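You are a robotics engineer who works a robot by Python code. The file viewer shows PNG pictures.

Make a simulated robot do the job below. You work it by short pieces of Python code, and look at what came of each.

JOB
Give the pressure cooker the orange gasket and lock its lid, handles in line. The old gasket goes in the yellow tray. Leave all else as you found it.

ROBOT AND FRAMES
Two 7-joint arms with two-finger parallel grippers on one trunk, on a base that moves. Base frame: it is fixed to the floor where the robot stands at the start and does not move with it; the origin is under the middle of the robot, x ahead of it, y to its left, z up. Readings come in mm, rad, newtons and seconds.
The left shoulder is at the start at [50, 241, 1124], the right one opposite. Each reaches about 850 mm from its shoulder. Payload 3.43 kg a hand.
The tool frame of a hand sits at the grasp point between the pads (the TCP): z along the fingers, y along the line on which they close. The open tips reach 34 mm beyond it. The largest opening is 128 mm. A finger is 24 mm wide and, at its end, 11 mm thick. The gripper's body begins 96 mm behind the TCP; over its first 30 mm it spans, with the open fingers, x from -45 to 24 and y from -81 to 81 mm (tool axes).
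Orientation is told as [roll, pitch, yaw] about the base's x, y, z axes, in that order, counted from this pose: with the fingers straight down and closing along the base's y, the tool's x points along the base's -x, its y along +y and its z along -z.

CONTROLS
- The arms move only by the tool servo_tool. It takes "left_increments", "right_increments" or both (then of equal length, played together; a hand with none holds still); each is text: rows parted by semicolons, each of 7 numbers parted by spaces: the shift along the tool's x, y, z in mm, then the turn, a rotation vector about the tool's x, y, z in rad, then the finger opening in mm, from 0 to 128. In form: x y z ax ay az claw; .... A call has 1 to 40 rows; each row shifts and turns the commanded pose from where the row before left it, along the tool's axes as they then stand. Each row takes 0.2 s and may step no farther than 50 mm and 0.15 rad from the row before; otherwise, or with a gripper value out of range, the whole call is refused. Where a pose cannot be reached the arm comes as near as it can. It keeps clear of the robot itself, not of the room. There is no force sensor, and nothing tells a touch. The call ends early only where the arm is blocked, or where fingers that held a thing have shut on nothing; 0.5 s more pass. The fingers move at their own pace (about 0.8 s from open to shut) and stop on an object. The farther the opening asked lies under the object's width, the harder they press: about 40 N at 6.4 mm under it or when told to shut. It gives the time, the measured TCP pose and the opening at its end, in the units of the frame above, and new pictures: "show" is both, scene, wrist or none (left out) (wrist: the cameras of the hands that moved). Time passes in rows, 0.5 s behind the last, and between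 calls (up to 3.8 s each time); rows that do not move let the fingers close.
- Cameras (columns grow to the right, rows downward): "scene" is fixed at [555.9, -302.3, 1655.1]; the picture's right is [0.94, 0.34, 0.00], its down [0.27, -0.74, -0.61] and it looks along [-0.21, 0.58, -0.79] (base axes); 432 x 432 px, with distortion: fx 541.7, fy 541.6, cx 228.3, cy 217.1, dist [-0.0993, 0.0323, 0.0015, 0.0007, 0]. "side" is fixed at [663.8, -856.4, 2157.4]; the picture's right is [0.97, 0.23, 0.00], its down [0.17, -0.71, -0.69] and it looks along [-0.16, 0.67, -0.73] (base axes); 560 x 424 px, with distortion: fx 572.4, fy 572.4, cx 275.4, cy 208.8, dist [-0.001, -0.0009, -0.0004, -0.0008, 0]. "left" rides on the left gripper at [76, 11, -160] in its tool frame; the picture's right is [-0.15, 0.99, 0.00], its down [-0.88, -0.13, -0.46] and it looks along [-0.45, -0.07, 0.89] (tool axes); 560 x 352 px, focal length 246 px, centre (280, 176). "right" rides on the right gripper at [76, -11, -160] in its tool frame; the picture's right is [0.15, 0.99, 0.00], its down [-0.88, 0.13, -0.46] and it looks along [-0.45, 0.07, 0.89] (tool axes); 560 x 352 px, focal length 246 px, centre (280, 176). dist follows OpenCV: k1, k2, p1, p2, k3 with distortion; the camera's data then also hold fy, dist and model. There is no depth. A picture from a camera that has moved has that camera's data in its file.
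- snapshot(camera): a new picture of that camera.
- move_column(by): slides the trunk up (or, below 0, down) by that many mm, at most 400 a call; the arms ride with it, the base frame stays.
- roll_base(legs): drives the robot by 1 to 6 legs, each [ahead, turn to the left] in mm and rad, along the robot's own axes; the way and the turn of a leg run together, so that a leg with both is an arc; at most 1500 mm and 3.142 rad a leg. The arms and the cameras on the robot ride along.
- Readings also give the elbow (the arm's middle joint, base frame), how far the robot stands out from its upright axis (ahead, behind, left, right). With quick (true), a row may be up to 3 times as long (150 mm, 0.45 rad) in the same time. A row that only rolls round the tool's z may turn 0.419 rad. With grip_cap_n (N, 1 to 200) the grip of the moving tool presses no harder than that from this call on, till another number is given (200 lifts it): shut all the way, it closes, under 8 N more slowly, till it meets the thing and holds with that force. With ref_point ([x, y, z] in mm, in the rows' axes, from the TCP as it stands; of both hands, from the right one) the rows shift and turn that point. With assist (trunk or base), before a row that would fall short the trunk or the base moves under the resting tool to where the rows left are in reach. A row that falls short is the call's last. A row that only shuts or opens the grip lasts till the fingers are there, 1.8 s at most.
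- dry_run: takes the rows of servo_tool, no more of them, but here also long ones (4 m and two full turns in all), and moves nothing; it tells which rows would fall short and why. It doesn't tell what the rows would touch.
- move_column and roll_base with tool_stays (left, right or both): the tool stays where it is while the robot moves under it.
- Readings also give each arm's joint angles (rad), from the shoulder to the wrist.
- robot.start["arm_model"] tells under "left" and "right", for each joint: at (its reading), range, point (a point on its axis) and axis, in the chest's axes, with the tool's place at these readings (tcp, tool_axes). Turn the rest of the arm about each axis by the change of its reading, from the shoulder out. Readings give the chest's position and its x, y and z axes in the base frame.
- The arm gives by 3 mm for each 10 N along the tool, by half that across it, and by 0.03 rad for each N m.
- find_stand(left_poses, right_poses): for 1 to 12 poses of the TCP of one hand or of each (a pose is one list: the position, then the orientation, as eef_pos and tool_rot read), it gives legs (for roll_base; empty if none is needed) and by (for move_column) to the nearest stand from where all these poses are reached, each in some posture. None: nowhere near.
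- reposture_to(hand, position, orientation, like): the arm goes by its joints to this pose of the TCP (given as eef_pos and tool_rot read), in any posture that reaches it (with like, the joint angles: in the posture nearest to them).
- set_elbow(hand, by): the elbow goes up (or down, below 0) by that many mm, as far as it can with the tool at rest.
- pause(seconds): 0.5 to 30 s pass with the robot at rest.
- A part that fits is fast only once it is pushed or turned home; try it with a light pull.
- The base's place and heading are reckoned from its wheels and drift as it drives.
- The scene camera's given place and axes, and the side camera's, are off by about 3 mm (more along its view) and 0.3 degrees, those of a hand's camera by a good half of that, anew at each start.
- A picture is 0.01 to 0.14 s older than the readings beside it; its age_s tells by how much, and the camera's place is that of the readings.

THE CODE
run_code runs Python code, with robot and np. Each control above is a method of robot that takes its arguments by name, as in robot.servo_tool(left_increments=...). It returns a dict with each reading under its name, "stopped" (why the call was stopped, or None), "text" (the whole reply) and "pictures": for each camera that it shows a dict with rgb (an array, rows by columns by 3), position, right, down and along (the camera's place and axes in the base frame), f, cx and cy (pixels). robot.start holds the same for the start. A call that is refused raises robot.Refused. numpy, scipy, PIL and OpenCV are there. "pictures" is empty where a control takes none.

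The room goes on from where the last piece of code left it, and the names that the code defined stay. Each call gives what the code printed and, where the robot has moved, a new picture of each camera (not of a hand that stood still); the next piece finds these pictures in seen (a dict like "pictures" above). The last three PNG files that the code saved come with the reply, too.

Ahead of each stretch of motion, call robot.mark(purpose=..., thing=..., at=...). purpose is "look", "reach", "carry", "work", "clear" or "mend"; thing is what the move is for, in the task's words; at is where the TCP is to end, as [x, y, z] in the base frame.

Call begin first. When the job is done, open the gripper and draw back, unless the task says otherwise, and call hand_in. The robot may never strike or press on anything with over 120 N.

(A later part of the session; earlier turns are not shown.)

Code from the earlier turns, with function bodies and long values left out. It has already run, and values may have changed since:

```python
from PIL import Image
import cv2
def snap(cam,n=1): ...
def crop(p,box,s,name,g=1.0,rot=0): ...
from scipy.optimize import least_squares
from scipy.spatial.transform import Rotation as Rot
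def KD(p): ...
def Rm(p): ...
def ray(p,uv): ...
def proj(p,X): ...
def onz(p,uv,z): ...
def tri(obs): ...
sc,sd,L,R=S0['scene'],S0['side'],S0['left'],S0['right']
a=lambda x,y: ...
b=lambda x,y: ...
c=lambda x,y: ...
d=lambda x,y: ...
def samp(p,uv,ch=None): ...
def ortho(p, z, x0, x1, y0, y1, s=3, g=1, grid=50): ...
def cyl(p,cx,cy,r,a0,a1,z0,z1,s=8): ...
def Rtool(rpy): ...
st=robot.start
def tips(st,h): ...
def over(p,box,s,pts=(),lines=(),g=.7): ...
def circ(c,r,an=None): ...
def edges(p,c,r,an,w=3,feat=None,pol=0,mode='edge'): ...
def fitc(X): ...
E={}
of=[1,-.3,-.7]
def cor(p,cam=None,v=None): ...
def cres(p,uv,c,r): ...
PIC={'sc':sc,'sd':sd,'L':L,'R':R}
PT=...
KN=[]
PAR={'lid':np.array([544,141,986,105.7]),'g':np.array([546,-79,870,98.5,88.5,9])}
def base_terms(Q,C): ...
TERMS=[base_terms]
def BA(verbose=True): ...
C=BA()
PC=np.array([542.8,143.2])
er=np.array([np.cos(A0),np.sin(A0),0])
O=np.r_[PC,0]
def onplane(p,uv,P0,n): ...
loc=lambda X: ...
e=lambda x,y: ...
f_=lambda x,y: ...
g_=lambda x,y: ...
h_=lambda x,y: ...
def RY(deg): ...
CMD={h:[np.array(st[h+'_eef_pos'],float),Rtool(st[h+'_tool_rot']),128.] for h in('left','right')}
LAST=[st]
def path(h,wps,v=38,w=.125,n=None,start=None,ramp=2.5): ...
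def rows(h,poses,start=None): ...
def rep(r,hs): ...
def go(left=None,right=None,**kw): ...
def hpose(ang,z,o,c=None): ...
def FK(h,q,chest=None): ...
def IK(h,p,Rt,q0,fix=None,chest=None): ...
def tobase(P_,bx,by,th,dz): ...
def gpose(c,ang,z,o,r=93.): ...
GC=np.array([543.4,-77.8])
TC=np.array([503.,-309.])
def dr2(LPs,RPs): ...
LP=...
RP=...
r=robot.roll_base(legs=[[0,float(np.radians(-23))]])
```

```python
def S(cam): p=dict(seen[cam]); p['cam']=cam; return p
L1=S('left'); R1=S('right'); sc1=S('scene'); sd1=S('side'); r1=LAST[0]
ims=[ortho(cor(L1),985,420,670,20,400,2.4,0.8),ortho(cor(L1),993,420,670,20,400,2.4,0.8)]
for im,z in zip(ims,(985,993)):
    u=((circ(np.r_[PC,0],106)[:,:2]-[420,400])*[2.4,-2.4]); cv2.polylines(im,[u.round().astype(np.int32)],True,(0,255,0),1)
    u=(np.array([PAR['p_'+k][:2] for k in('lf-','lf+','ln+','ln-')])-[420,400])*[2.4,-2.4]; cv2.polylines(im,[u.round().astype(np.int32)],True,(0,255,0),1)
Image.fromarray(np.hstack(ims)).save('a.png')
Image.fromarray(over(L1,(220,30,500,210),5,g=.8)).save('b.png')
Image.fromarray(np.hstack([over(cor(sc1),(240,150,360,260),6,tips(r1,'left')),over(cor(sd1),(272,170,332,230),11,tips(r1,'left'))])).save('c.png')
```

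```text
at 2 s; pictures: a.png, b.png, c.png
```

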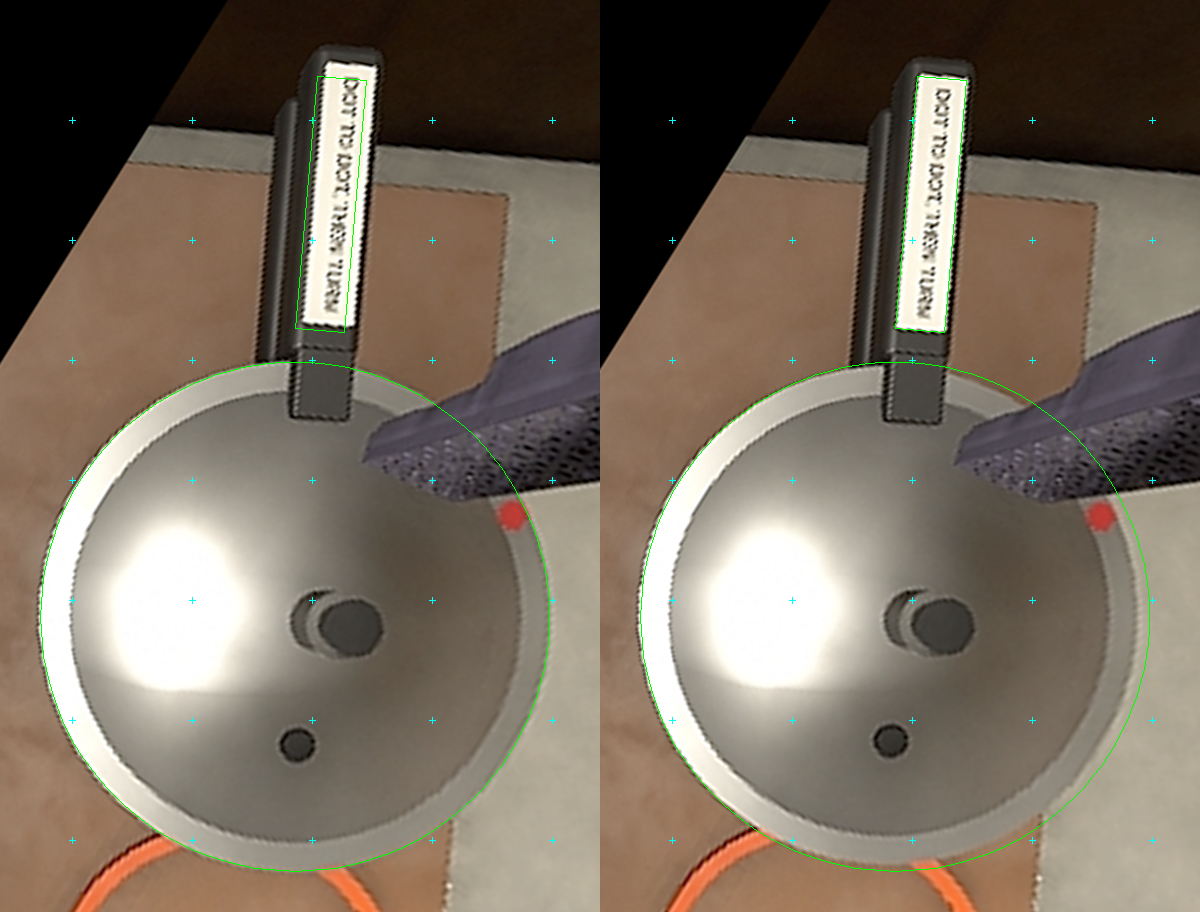

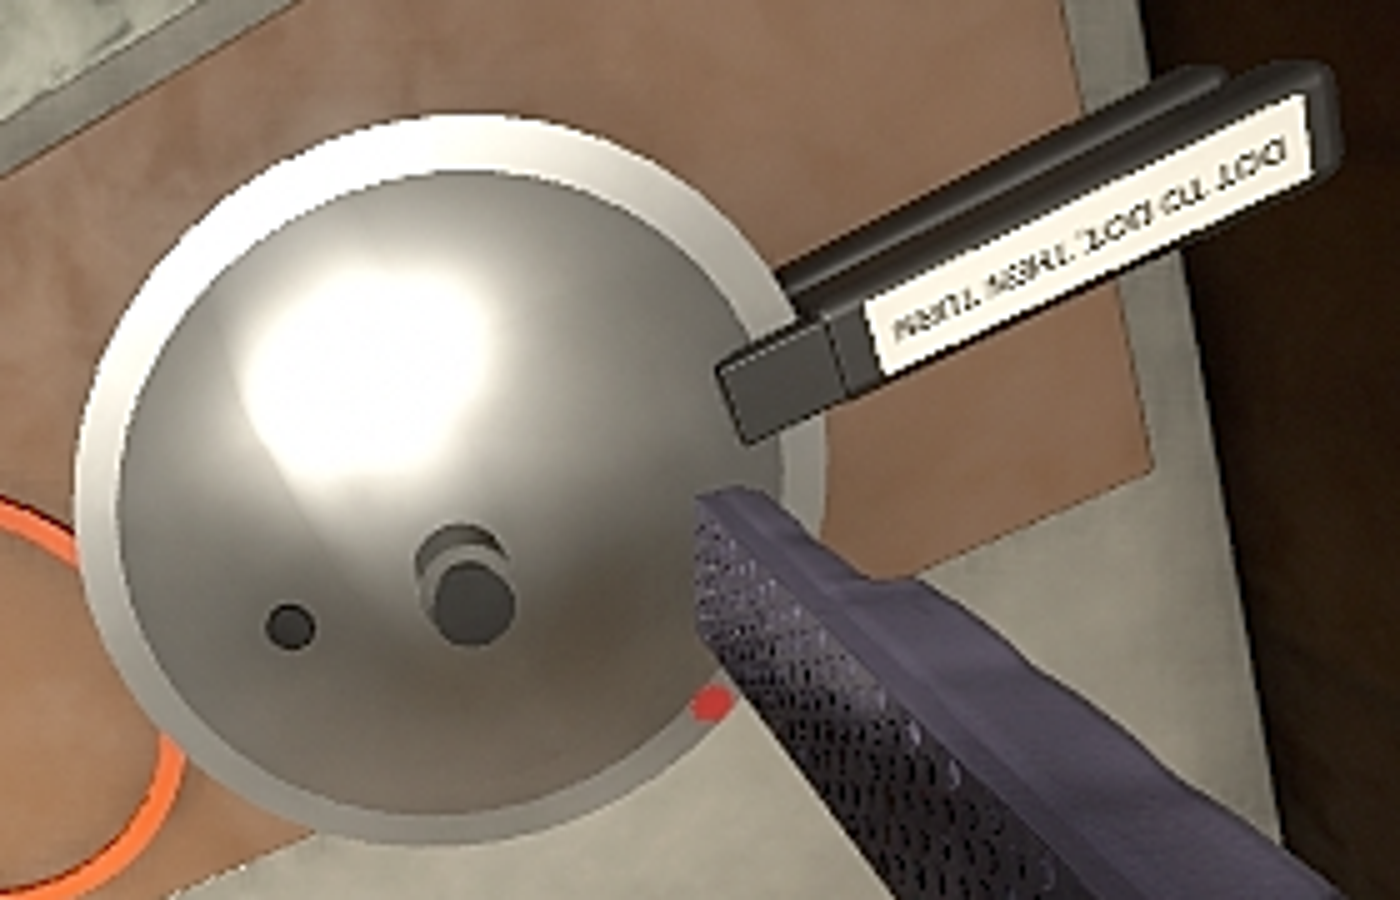

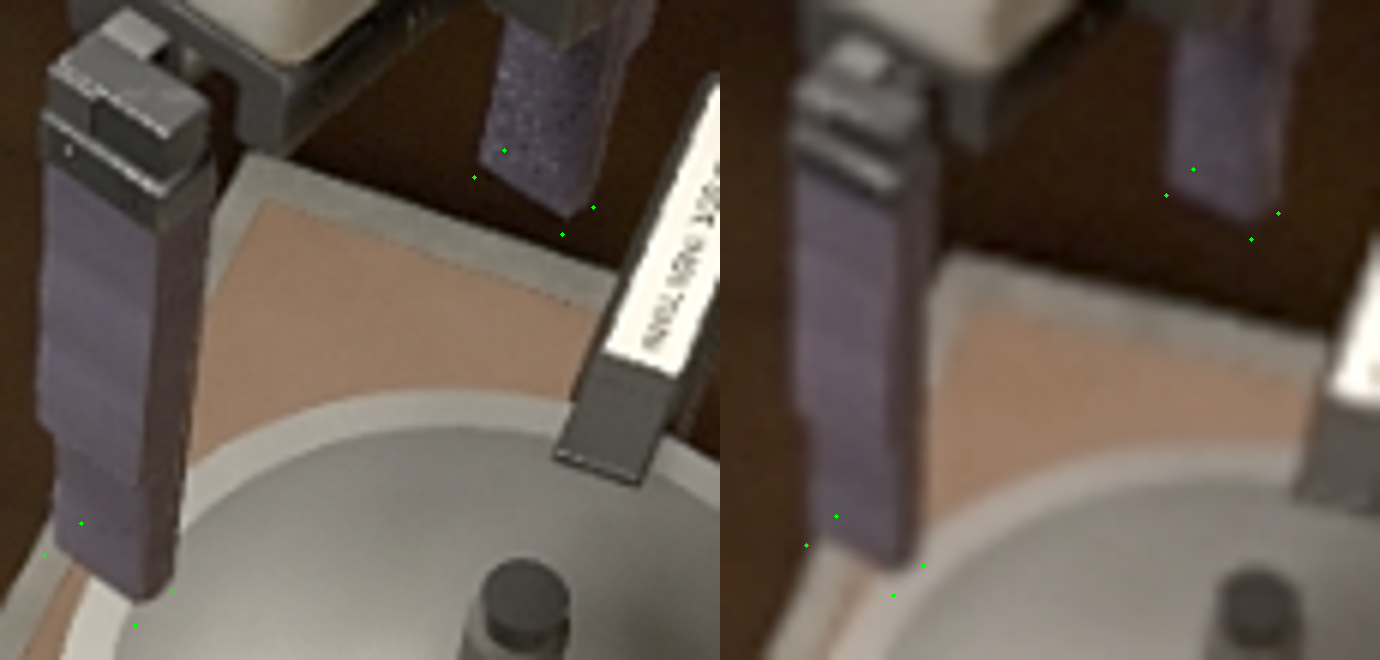

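```python
def turned(dth):
    M=Rot.from_euler('z',dth).as_matrix()
    for h in CMD: CMD[h][0]=M@CMD[h][0]; CMD[h][1]=M@CMD[h][1]
turned(-0.4132); CMD['right'][0][2]=1204.5
rep(LAST[0],['left','right'])
pl=path('left',[hpose(85,1045,56)])
t=robot.dry_run(left_increments=rows('left',pl+[hpose(85,998,56)]+[hpose(x,998,0) for x in range(90,150,5)]+[hpose(148,998,0),hpose(145,1070,0)]))['text']; print(t)
if 'every row' in t:
    robot.mark(purpose='reach',thing='lid handle',at=hpose(85,998,56)[0].tolist())
    r2=go(left=pl)
```

```text
t 1.7 stopped None chest [-0.1, 0.2, 1124.4]
left [493.5, 122.6, 1162.8] [-0.001, 0.001, -0.415] open 128.3 elbow [199.1, 81.7, 1408.1] q [2.869, -0.319, 2.548, 1.604, 0.414, 1.487, 2.567]
   err [ 0.33 -0.1  -0.5 ] mrad [-0.51  1.32 -1.8 ]
right [263.4, -152.3, 1203.6] [0.002, 0.0, -0.411] open 128.1 elbow [145.1, -396.0, 1308.8] q [2.203, 0.267, -1.232, 1.597, -0.887, 1.981, -1.555]
   err [-0.12  0.25 -0.9 ] mrad [0.4  0.92 2.2 ]
every row is in reach
t 4.8 stopped None chest [-0.1, -0.2, 1124.0]
left [552.9, 265.4, 1045.9] [0.003, 0.002, -1.66] open 57.4 elbow [306.0, 116.0, 1372.5] q [2.546, -0.082, 2.246, 1.646, 0.539, 1.201, 0.902]
   err [-0.62 -0.33  0.9 ] mrad [ 1.73 -3.16 -1.94]
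at 5 s; pictures: scene, left, side
```

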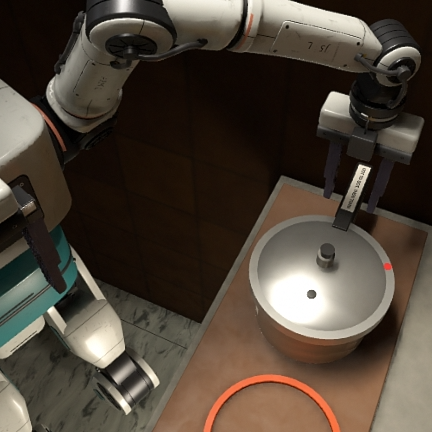

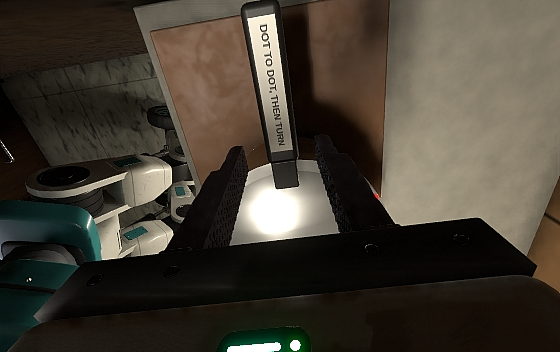

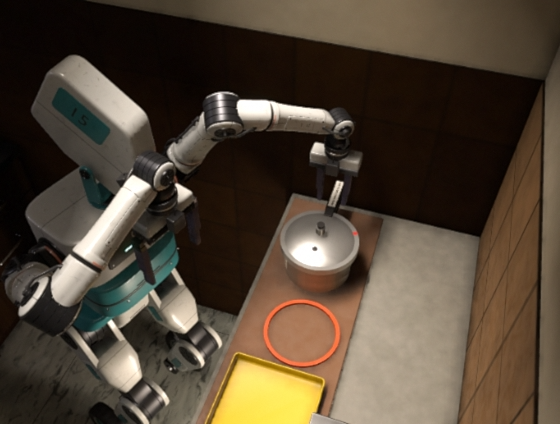

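```python
L2=S('left'); sc2=S('scene'); sd2=S('side')
lab=np.array([PAR['p_'+k] for k in('lf-','lf+','ln+','ln-','lf-')])
Image.fromarray(over(cor(L2),(200,0,400,220),6,tips(r2,'left'),[circ(np.r_[PC,985],106),lab],g=.55)).save('a.png')
Image.fromarray(over(cor(L2),(200,0,400,220),6,g=.7)).save('b.png')
Image.fromarray(np.hstack([over(cor(sc2),(310,155,400,230),8,tips(r2,'left'),g=.5),over(cor(sd2),(310,175,360,215),15,tips(r2,'left'),g=.5)])).save('c.png')
```

```text
at 5 s; pictures: a.png, b.png, c.png
```

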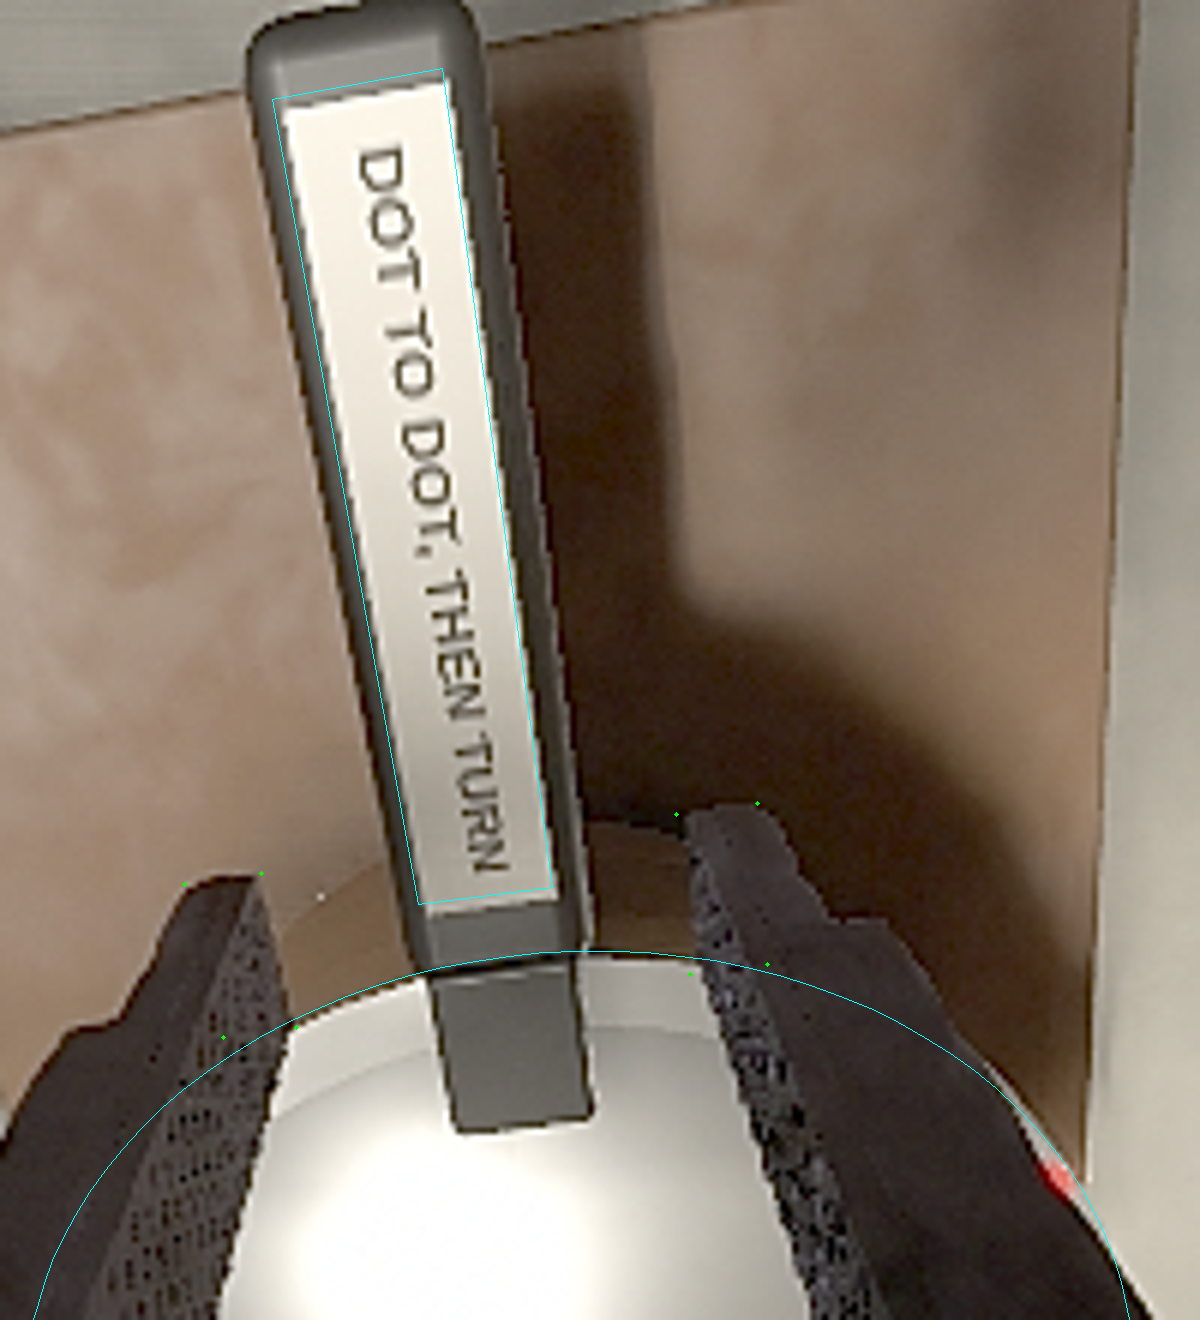

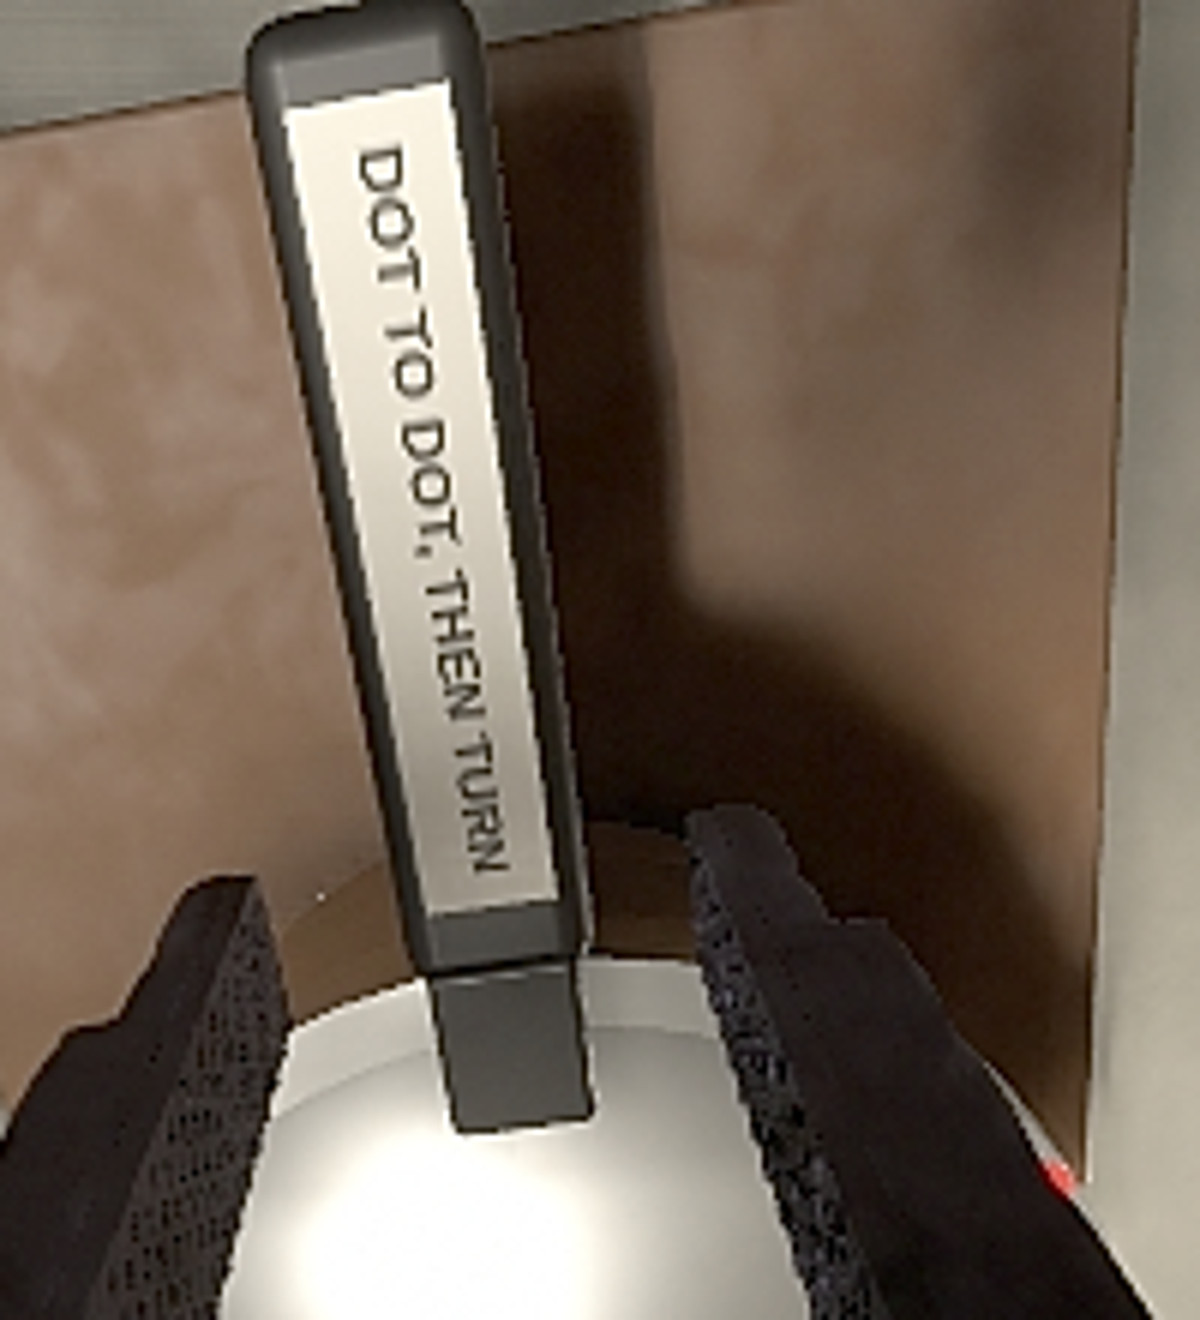

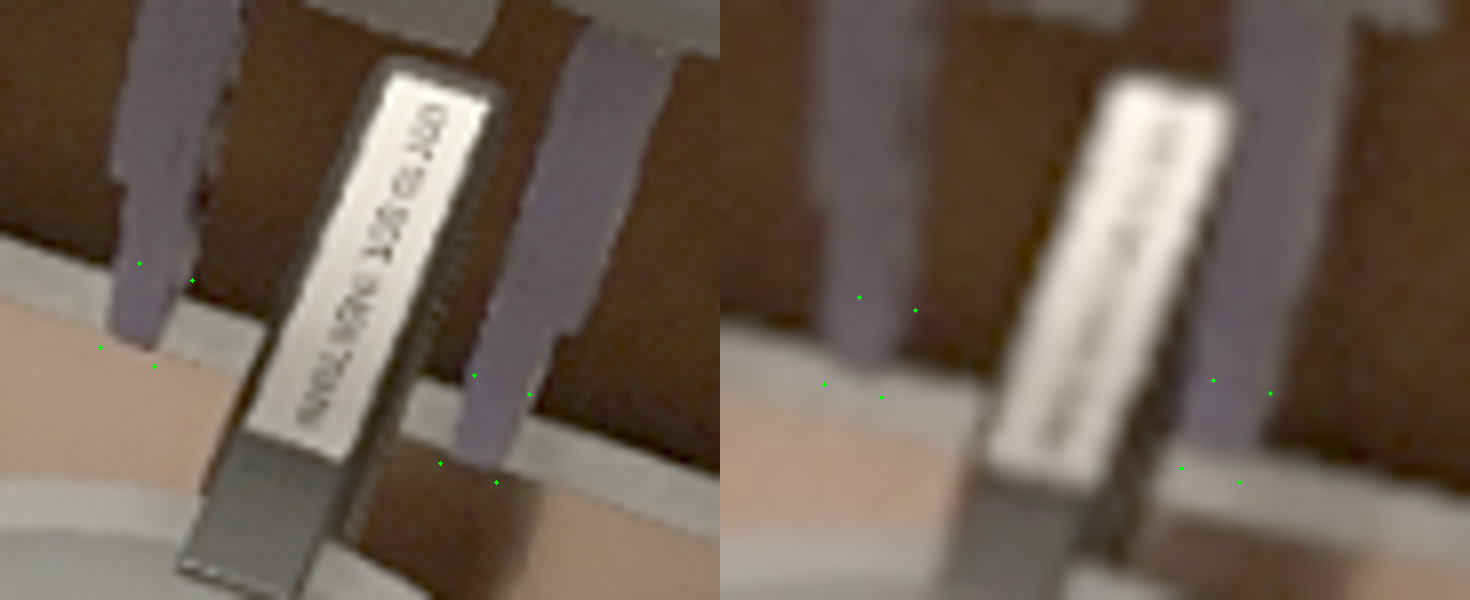

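```python
PIC['L1']=L1; PIC['L2']=L2; PIC['R1']=R1
i_=lambda x,y:(220+x/5,30+y/5); j_=lambda x,y:(200+x/6,y/6)
for k,u1,u2 in (('lf-',i_(1304,93),j_(285,108)),('lf+',i_(1313,173),j_(449,80)),('ln-',i_(865,301),j_(428,914)),('ln+',i_(885,377),j_(557,898))):
    PT[k]+=[('L1',u1),('L2',u2)]
PT['valve'].append(('L1',i_(473,606))); PT['small'].append(('L1',i_(290,628))); PT['dot'].append(('L1',i_(711,704))); PT['m2'].append(('L1',i_(1153,466)))
E['L1_lid']=edges(cor(L1),np.r_[PC,985],106,np.r_[52:72:3,100:225:4,240:295:4],2,pol=-1,feat=[0,.3,.7])
E['L1_go']=edges(cor(L1),np.r_[GC,870],98.5,np.r_[130:290:4,-20:60:4],3,pol=-1,feat=of); E['L1_gi']=edges(cor(L1),np.r_[GC,870],88,np.r_[130:290:4,-20:60:4],3,pol=1,feat=of)
def t2(Q,C):
    g=Q['g']
    return [cres(C['L1'],E['L1_lid'],Q['lid'][:3],Q['lid'][3])/.8,cres(C['L1'],E['L1_go'],g[:3],g[3])/1.2,cres(C['L1'],E['L1_gi'],g[:3],g[4])/1.2]
TERMS.append(t2)
KN=[(n,X+[0,0,3],uv) for n,X,uv in KN]
C=BA()
m1=(PAR['p_lf-']+PAR['p_lf+'])/2; m0=(PAR['p_ln-']+PAR['p_ln+'])/2; print(m0,m1,np.degrees(np.arctan2(*(m1-PAR['lid'][:3])[1::-1])))
print({k:PAR[k] for k in PAR if k.startswith('n_')})
print([onz(cor(L2),u,m0[2]) for u in (j_(492.5,906),j_(367,94))])
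```

```text
lid [542.19 142.6  987.78 106.04] [0.66 0.71 1.23 0.25]
g [542.73 -77.72 874.07  98.04  87.48   1.77] [0.83 0.82 1.58 0.31 0.29 0.78]
p_valve [ 542.21  142.92 1046.17] [0.85 0.88 1.52]
p_dot [632.18 184.28 988.07] [1.05 1.16 1.97]
p_small [ 537.62   92.69 1003.54] [0.86 0.91 1.75]
p_lf- [552.09 367.77 996.21] [0.8  1.13 1.66]
p_lf+ [572.03 365.86 996.64] [0.83 1.12 1.69]
p_ln- [542.61 262.9  995.44] [0.78 0.89 1.47]
p_ln+ [562.83 260.8  995.93] [0.8  0.9  1.47]
p_tc [407.94 428.62 850.54] [1.14 2.02 2.87]
p_m1 [421.71 399.39 860.67] [1.11 1.77 3.32]
p_m2 [704.76 374.31 863.1 ] [1.47 1.67 2.58]
c_scene [ 1.18 -4.66 -0.35 -1.99 -0.93 -1.22] [1.5  1.66 1.57 2.22 1.96 1.76]
c_side [-0.49 -1.26  1.64 -0.56  1.58 -0.34] [1.88 2.17 3.09 1.44 1.27 2.03]
c_left [-1.43 -0.15 -0.87  0.52 -0.07 -0.4 ] [0.86 0.88 1.04 1.82 1.7  1.74]
c_right [-0.73 -0.55 -0.99 -0.46 -0.45 -0.17] [1.15 1.09 1.42 1.89 1.86 1.84]
rms 0.3295706730882388
[552.72 261.85 995.68] [562.06 366.82 996.43] 84.93599585114764
{'n_L': array([-0.15,  0.02, -0.08,  0.12, -0.57, -1.21]), 'n_R': array([-0.22, -0.18, -0.08, -0.66, -0.64, -0.24]), 'n_L1': array([ 0.14,  0.04,  0.04,  1.  , -0.26,  0.17]), 'n_L2': array([-0.33, -0.11, -0.03, -0.34,  0.74,  0.37]), 'n_R1': array([-0.,  0.,  0.,  0.,  0.,  0.])}
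[array([553.21, 261.46, 995.68]), array([562.57, 366.6 , 995.68])]
at 5 s; pictures: none, as the robot has not moved
```

```python
PC=np.array([542.9,142.5]); ZG=998.5
robot.mark(purpose='reach',thing='lid handle',at=hpose(85,ZG,56)[0].tolist())
r3=go(left=path('left',[hpose(85,ZG,48)],v=25)+[hpose(85,ZG,0)],show='both')
L3=dict(r3['pictures']['left'],cam='left'); sc3=dict(r3['pictures']['scene'],cam='scene')
def arc(a0,a1,n,z,c=None,ramp=2.):
    t=np.arange(n)+.5; vel=np.minimum(1,np.minimum(t,n-t)/ramp); s=np.cumsum(vel)/vel.sum()
    return [hpose(a0+(a1-a0)*x,z,0,c) for x in s]
if 20<r3['left_opening']<32 and not r3['stopped']:
    robot.mark(purpose='work',thing='pressure cooker lid',at=hpose(145,ZG,0)[0].tolist())
    r4=go(left=arc(85,103,7,ZG))
```

```text
t 7.3 stopped None chest [-0.2, -0.1, 1124.0]
left [553.5, 264.7, 998.7] [-0.002, 0.0, -1.661] open 29.4 elbow [325.8, 118.8, 1363.2] q [2.48, -0.063, 2.283, 1.709, 0.597, 1.084, 0.867]
   err [-0.12 -0.33  0.2 ] mrad [ 0.18  1.99 -2.94]
t 9.1 stopped None chest [-0.1, -0.3, 1124.1]
left [516.3, 261.1, 999.2] [0.0, 0.0, -1.354] open 29.4 elbow [305.9, 96.2, 1367.0] q [2.51, -0.159, 2.227, 1.869, 0.672, 1.068, 1.066]
   err [ 1.07 -1.25  0.7 ] mrad [  0.    0.  -10.1]
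at 9 s; pictures: scene, left, side
```

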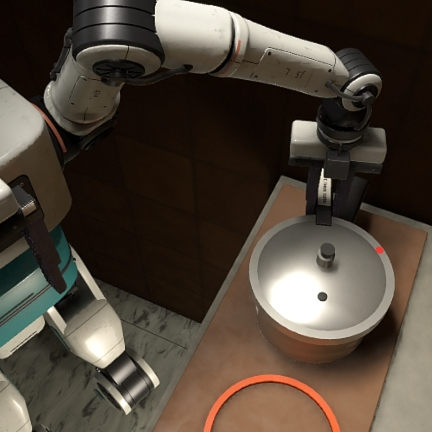

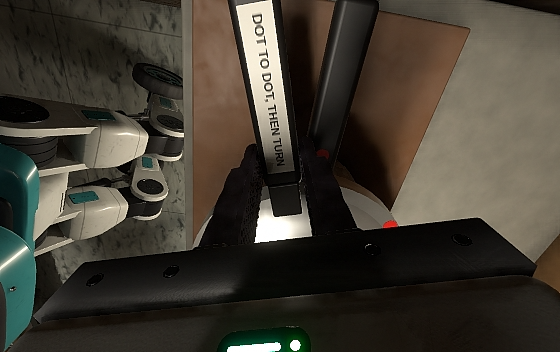

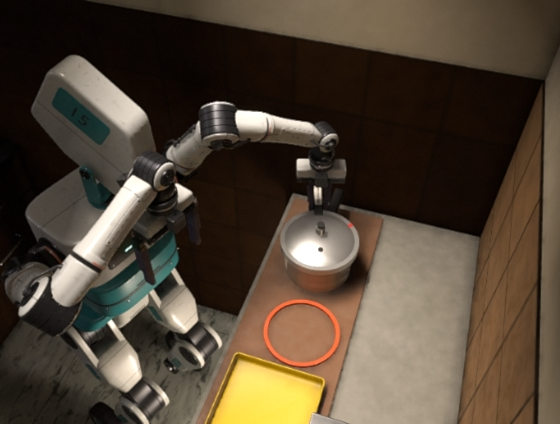

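```python
L4=S('left'); sc4=S('scene')
def reddot(p,X,w=9):
    u=proj(p,X); x0,y0=int(u[0]-w),int(u[1]-w); a_=p['rgb'][y0:y0+2*w+1,x0:x0+2*w+1].astype(float)
    m=a_[...,0]-1.9*a_[...,1]; m=np.clip(m-.35*m.max(),0,.3*m.max()); yy,xx=np.mgrid[:m.shape[0],:m.shape[1]]
    return np.array([x0+.5+(m*xx).sum()/m.sum(),y0+.5+(m*yy).sum()/m.sum()])
def lidmeas(p,dotang,z=987.8,c0=None,an=None):
    p=cor(p); c0=PC if c0 is None else c0
    e_=edges(p,np.r_[c0,z],106,np.r_[-20:66:4,170:310:4] if an is None else an,3,pol=-1,feat=[0,.3,.7]); c_,res=fitc(onz(p,e_,z))
    X=onz(p,reddot(p,circ(np.r_[c_[:2],z],99,np.array([dotang]))[0]),z+.3)
    return c_,round(res,2),round(np.degrees(np.arctan2(X[1]-c_[1],X[0]-c_[0])),2)
for p,an in ((sc,25),(sc3,25),(sc4,42)): print(lidmeas(p,an))
p=cor(L4); X=onz(p,reddot(p,O+er*119+[0,0,960]),960); print('pot dot',X,np.degrees(np.arctan2(X[1]-PC[1],X[0]-PC[0])))
Image.fromarray(ortho(p,960,470,640,200,400,5,.6)).save('a.png')
robot.mark(purpose='work',thing='pressure cooker lid',at=hpose(145.3,ZG,0)[0].tolist())
r5=go(left=arc(103,145.3,12,ZG))
```

```text
(array([542.21, 142.39, 105.99]), np.float64(0.11), np.float64(25.01))
(array([542.27, 142.38, 105.97]), np.float64(0.1), np.float64(25.03))
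(array([542.29, 142.61, 106.04]), np.float64(0.1), np.float64(42.38))
pot dot [553.39 262.19 960.  ] 84.98884943669114
t 11.8 stopped None chest [-0.3, -0.4, 1124.0]
left [442.8, 212.9, 999.9] [0.001, 0.002, -0.614] open 29.4 elbow [231.6, 69.3, 1390.9] q [2.728, -0.326, 2.381, 2.171, 0.632, 0.974, 1.887]
   err [1.02 0.38 1.4 ] mrad [ 1.97  1.07 -8.37]
at 12 s; pictures: scene, left, side, a.png
```

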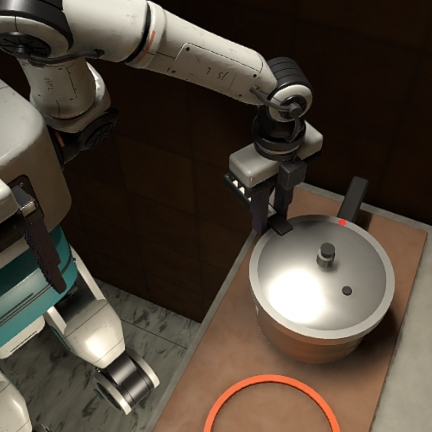

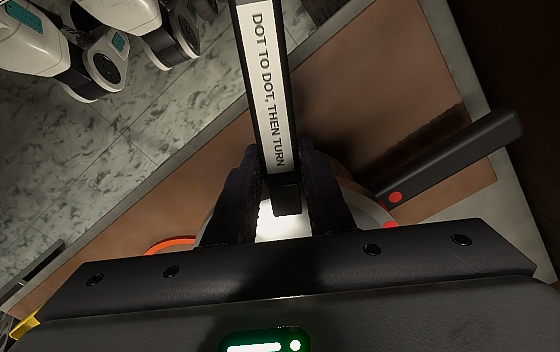

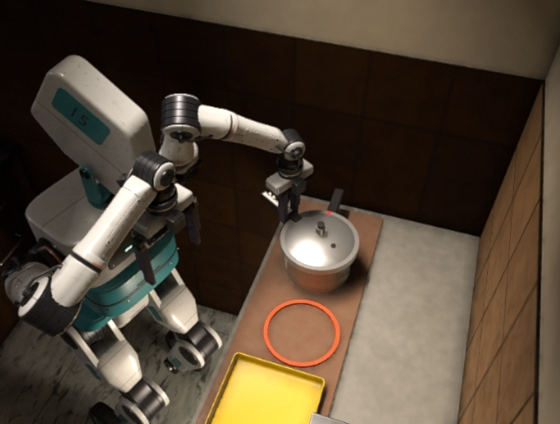

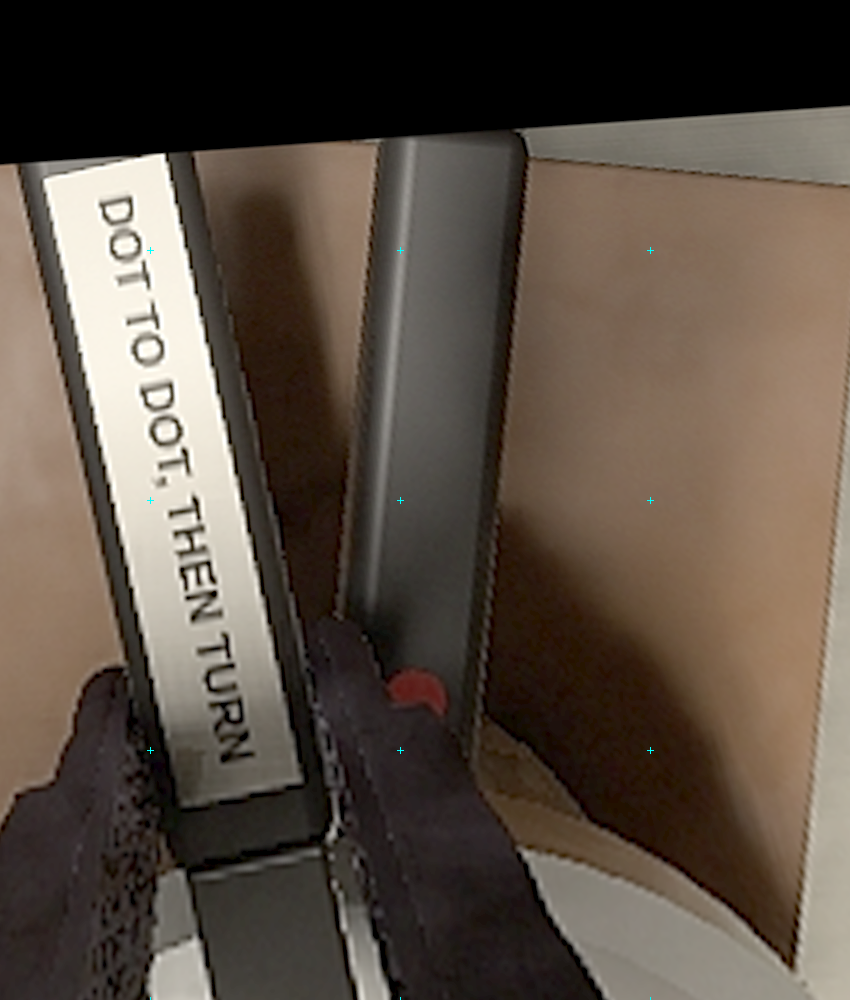

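```python
L5=S('left'); sc5=S('scene'); sd5=S('side')
m=lidmeas(sc5,85); print(m)
p=cor(L5); X=onz(p,reddot(p,O+er*119+[0,0,960],12),960); print('pot dot',X,np.degrees(np.arctan2(X[1]-PC[1],X[0]-PC[0])))
if abs(m[2]-85)<1:
    robot.mark(purpose='carry',thing='pressure cooker lid',at=hpose(145,1070,0)[0].tolist())
    r6=go(left=path('left',[hpose(145.1,ZG+18,0)],v=6,ramp=2))
```

```text
(array([542.26, 143.09, 106.13]), np.float64(0.13), np.float64(85.07))
pot dot [553.87 258.74 960.  ] 84.6092216115473
t 13.2 stopped None chest [1.2, -0.3, 1123.9]
left [441.9, 212.5, 1013.8] [-0.004, 0.024, -0.608] open 29.5 elbow [224.9, 69.7, 1392.9] q [2.754, -0.333, 2.381, 2.142, 0.578, 1.025, 1.939]
   err [-0.12 -0.37 -2.7 ] mrad [10.44 21.98  1.17]
at 13 s; pictures: scene, left, side
```

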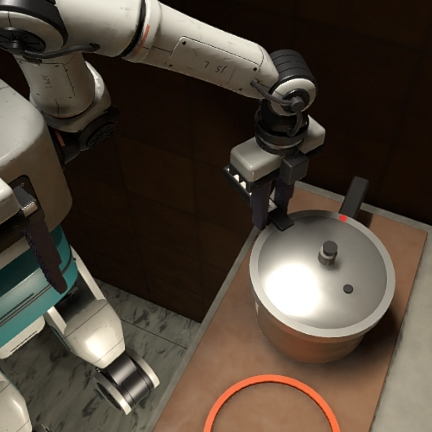

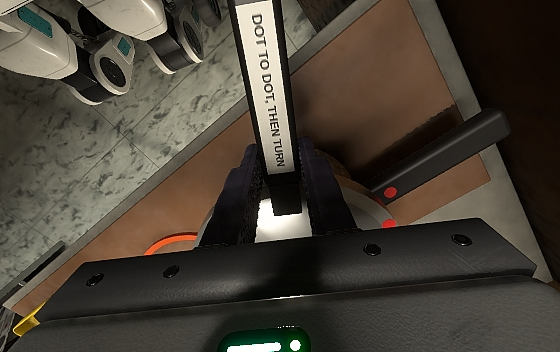

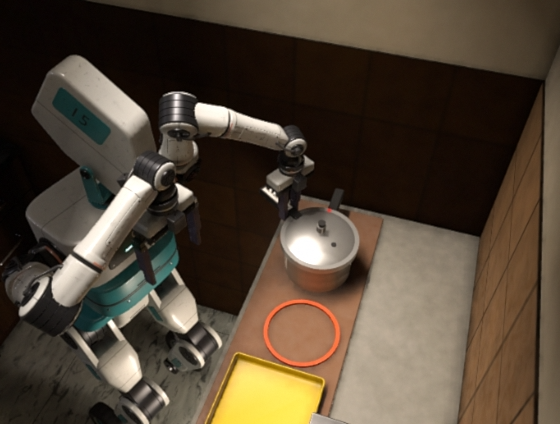

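```python
L6=S('left'); sc6=S('scene'); sd6=S('side')
def shift(p,q,box):
    x0,y0,x1,y1=box; A=cv2.cvtColor(p['rgb'],cv2.COLOR_RGB2GRAY).astype(np.float32); B=cv2.cvtColor(q['rgb'],cv2.COLOR_RGB2GRAY).astype(np.float32)
    W=np.array([[1,0,x0],[0,1,y0]],np.float32)
    try: cc,W=cv2.findTransformECC(A[y0:y1,x0:x1],B,W,cv2.MOTION_TRANSLATION,(3,100,1e-5),None,3)
    except Exception as e: return None
    return (W[:,2]-[x0,y0]).round(2),round(cc,3)
print('pot handle',shift(sc5,sc6,(340,170,375,200)),'pot base',shift(sc5,sc6,(275,342,350,372)))
print('in hand',shift(L5,L6,(245,10,275,60)),shift(L3,L6,(245,10,275,60)),shift(L5,L6,(268,195,305,225)))
Image.fromarray(np.hstack([over(p,(235,165,405,375),4) for p in (sc5,sc6)])).save('a.png')
```

```text
pot handle (array([0.39, 0.03]), 0.999) pot base (array([-0.25, -1.43]), 0.981)
in hand (array([-0.31,  0.76]), 0.973) (array([-0.07,  0.68]), 0.983) (array([ 0.13, -0.65]), 0.994)
at 13 s; pictures: a.png
```

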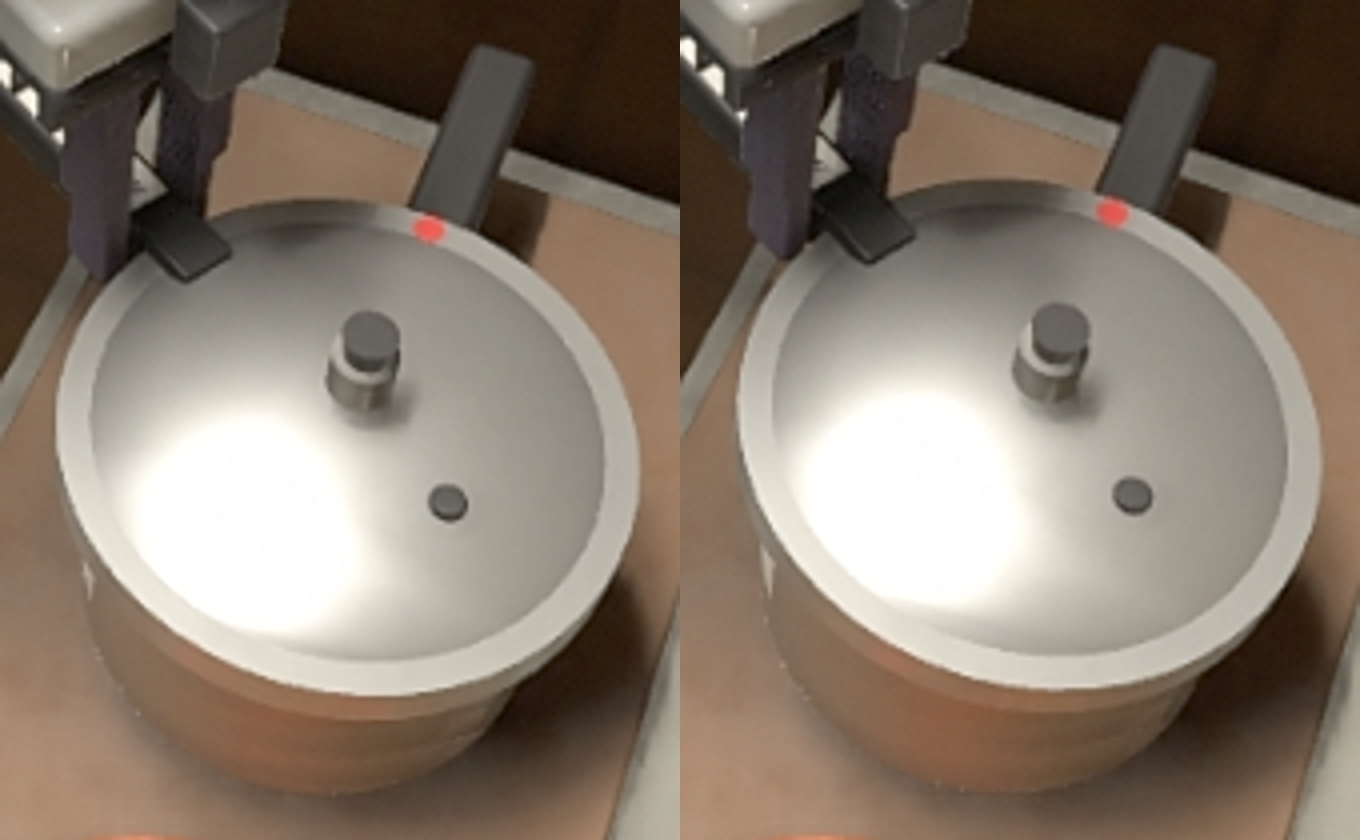

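```python
def lidR(x): return Rot.from_rotvec([x[3]*1e-3,x[4]*1e-3,0]).as_matrix()@Rot.from_euler('z',np.radians(x[5])).as_matrix()
def inframe(p,c,M):
    q=dict(p); q['position']=M.T@(p['position']-c)
    for k in('right','down','along'): q[k]=M.T@p[k]
    return q
DOT=np.array([99.1*.5,-99.1*.866,.3]); VT=np.array([0,0,58.4])
def lidfit(ps,x0,an=np.r_[40:335:4],it=2,sdw=1):
    x=np.array(x0,float); ps=[cor(p) for p in ps]
    for k in range(it):
        ob=[]
        for p in ps:
            q=inframe(p,x[:3],lidR(x)); va=np.degrees(np.arctan2(-q['position'][1],-q['position'][0]))
            ob.append((edges(q,[0,0,0],106,an,4 if k==0 else 2,pol=-1,feat=[0,.3,.7]),reddot(q,DOT),edges(q,VT,10.5,va+np.r_[-75:76:15],3 if k==0 else 2,pol=1)))
        def f(x):
            r=[]
            for p,(e_,dt,ev) in zip(ps,ob):
                q=inframe(p,x[:3],lidR(x)); w_=1 if p['cam']=='scene' else .5*sdw
                r+=[w_*cres(q,e_,np.zeros(3),106)/.3,w_*(proj(q,DOT)-dt)/.3,w_*cres(q,ev,VT,10.3)/.3]
            return np.concatenate(r)
        s=least_squares(f,x,loss='cauchy'); x=s.x
    return x,round(np.median(abs(s.fun)),2)
print(lidfit([sc,sd],[542.2,142.5,987.8,0,0,85]))
print(lidfit([sc5,sd5],[542.2,142.5,987.8,0,0,145]))
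print(lidfit([sc6,sd6],[542.2,142.5,997.8,20,35,145]))
for p,rr in ((L3,r3),(L4,r4),(L5,r5),(L6,r6)):
    q=dict(p); a_=p['rgb'][212:236,378:404].astype(float); m=np.clip(a_[...,0]-1.9*a_[...,1]-20,0,40); yy,xx=np.mgrid[:24,:26]
    g=p['rgb'][20].astype(float).mean(1)[225:290]; 
    print((m*xx).sum()/m.sum()+378.5,(m*yy).sum()/m.sum()+212.5,np.clip((g-60)/(np.sort(g)[-12]-60),0,1)[np.r_[5:22,42:60]].sum())
Image.fromarray(np.hstack([over(p,(220,0,420,240),3.6) for p in (L5,L6)])).save('a.png')
```

```text
(array([542.2 , 142.22, 988.11,  -0.36,   1.32,  84.99]), np.float64(0.19))
(array([542.17, 142.39, 989.13,   1.17,   3.14, 144.99]), np.float64(0.19))
(array([542.19, 143.29, 995.92,  29.69,  48.34, 145.25]), np.float64(0.2))
390.19292203550856 225.01573540763613 16.454926624737944
390.1603243824487 225.01208220078257 16.76274509803922
390.14251399794585 224.90377033429414 16.87224669603524
389.07371258111783 224.1141930081641 17.171259842519685
at 13 s; pictures: a.png
```

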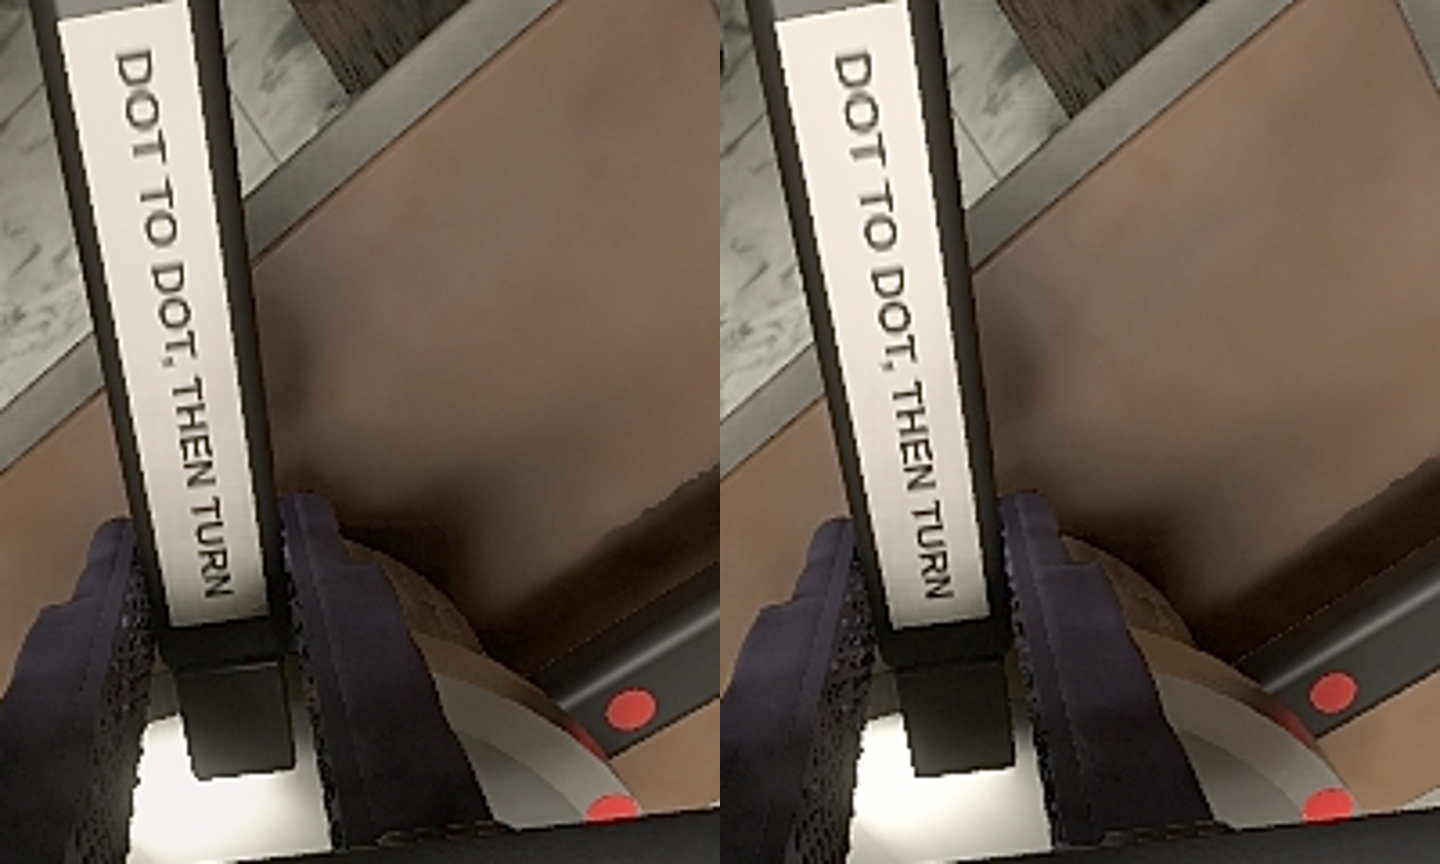

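```python
def hp(ang,z,tilt,c=None,o=0):
    P_,M,_=hpose(ang,z,o,c); t=np.radians(ang); ax=np.array([-np.sin(t),np.cos(t),0])
    T=Rot.from_rotvec(ax*tilt).as_matrix(); piv=P_-[0,0,16]
    return (piv+T@(P_-piv),T@M,o)
print(Rot.from_matrix(hp(145,1020,.03)[1]@hpose(145,1020,0)[1].T).as_rotvec())
def inhand(p):
    a_=p['rgb'][205:236,370:404].astype(float); m=np.clip(a_[...,0]-1.9*a_[...,1]-20,0,40); yy,xx=np.mgrid[:31,:34]
    return np.array([(m*xx).sum()/m.sum()+370.5,(m*yy).sum()/m.sum()+205.5])
r7=go(left=path('left',[hp(145,ZG+23,.03)],v=4,w=.02,ramp=2),show='both')
L7=dict(r7['pictures']['left'],cam='left'); sc7=dict(r7['pictures']['scene'],cam='scene'); sd7=dict(snap('side'),cam='side')
print(inhand(L6),inhand(L7)); print(lidfit([sc7,sd7],[542.2,142.5,1001,20,35,145]))
```

```text
[-0.02 -0.02 -0.  ]
t 14.3 stopped None chest [1.0, -0.2, 1123.9]
left [442.2, 213.1, 1018.6] [-0.001, -0.006, -0.61] open 29.5 elbow [217.6, 76.1, 1399.6] q [2.78, -0.332, 2.375, 2.152, 0.586, 1.018, 1.92]
   err [ 0.45 -0.23 -2.89] mrad [12.94 20.24  0.85]
[389.07 224.11] [387.43 222.02]
(array([542.6 , 143.23, 998.7 ,  41.83,  61.27, 145.03]), np.float64(0.19))
at 14 s; pictures: scene, left, side
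```

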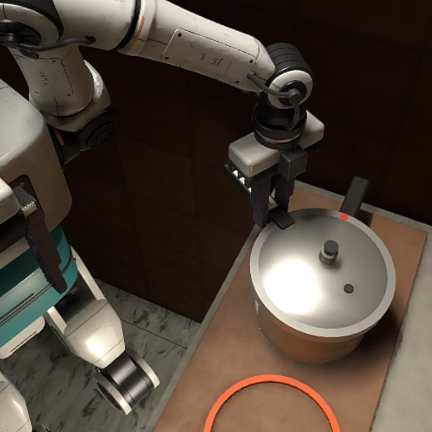

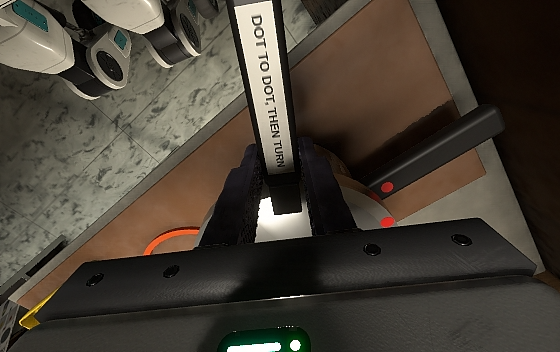

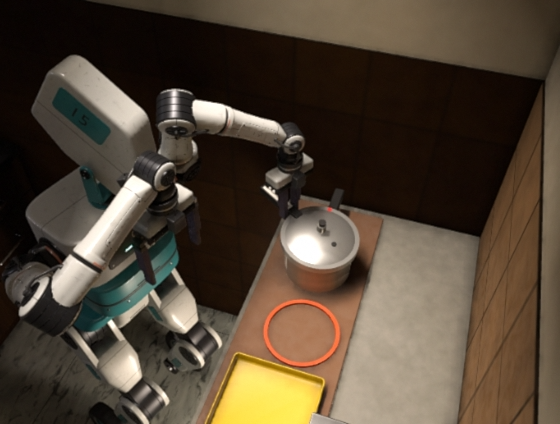

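```python
r8=robot.pause(seconds=1.0); rep(r8,['left'])
L8,sc8,sd8=[dict(snap(c_),cam=c_) for c_ in('left','scene','side')]
print(inhand(L7),inhand(L8)); x8=lidfit([sc8,sd8],[542.2,142.5,999,40,60,145]); print(x8)
print('pot handle',shift(sc5,sc8,(340,170,375,200)))
Image.fromarray(np.hstack([over(p,(235,165,405,375),4) for p in (sc5,sc8)])).save('a.png')
R8=dict(snap('right'),cam='right')
Image.fromarray(np.hstack([over(p,(400,130,560,270),4.5) for p in (R1,R8)])).save('b.png')
```

```text
t 15.3 stopped None chest [1.0, -0.2, 1123.9]
left [442.2, 213.1, 1018.7] [-0.001, -0.008, -0.61] open 29.4 elbow [217.6, 76.1, 1399.6] q [2.78, -0.332, 2.375, 2.152, 0.586, 1.018, 1.918]
   err [ 0.45 -0.23 -2.79] mrad [11.79 18.6   0.85]
[387.43 222.02] [387.36 221.99]
(array([542.59, 143.22, 998.65,  42.07,  61.46, 145.01]), np.float64(0.21))
pot handle (array([0.44, 0.07]), 0.999)
at 15 s; pictures: scene, side, a.png, b.png
```

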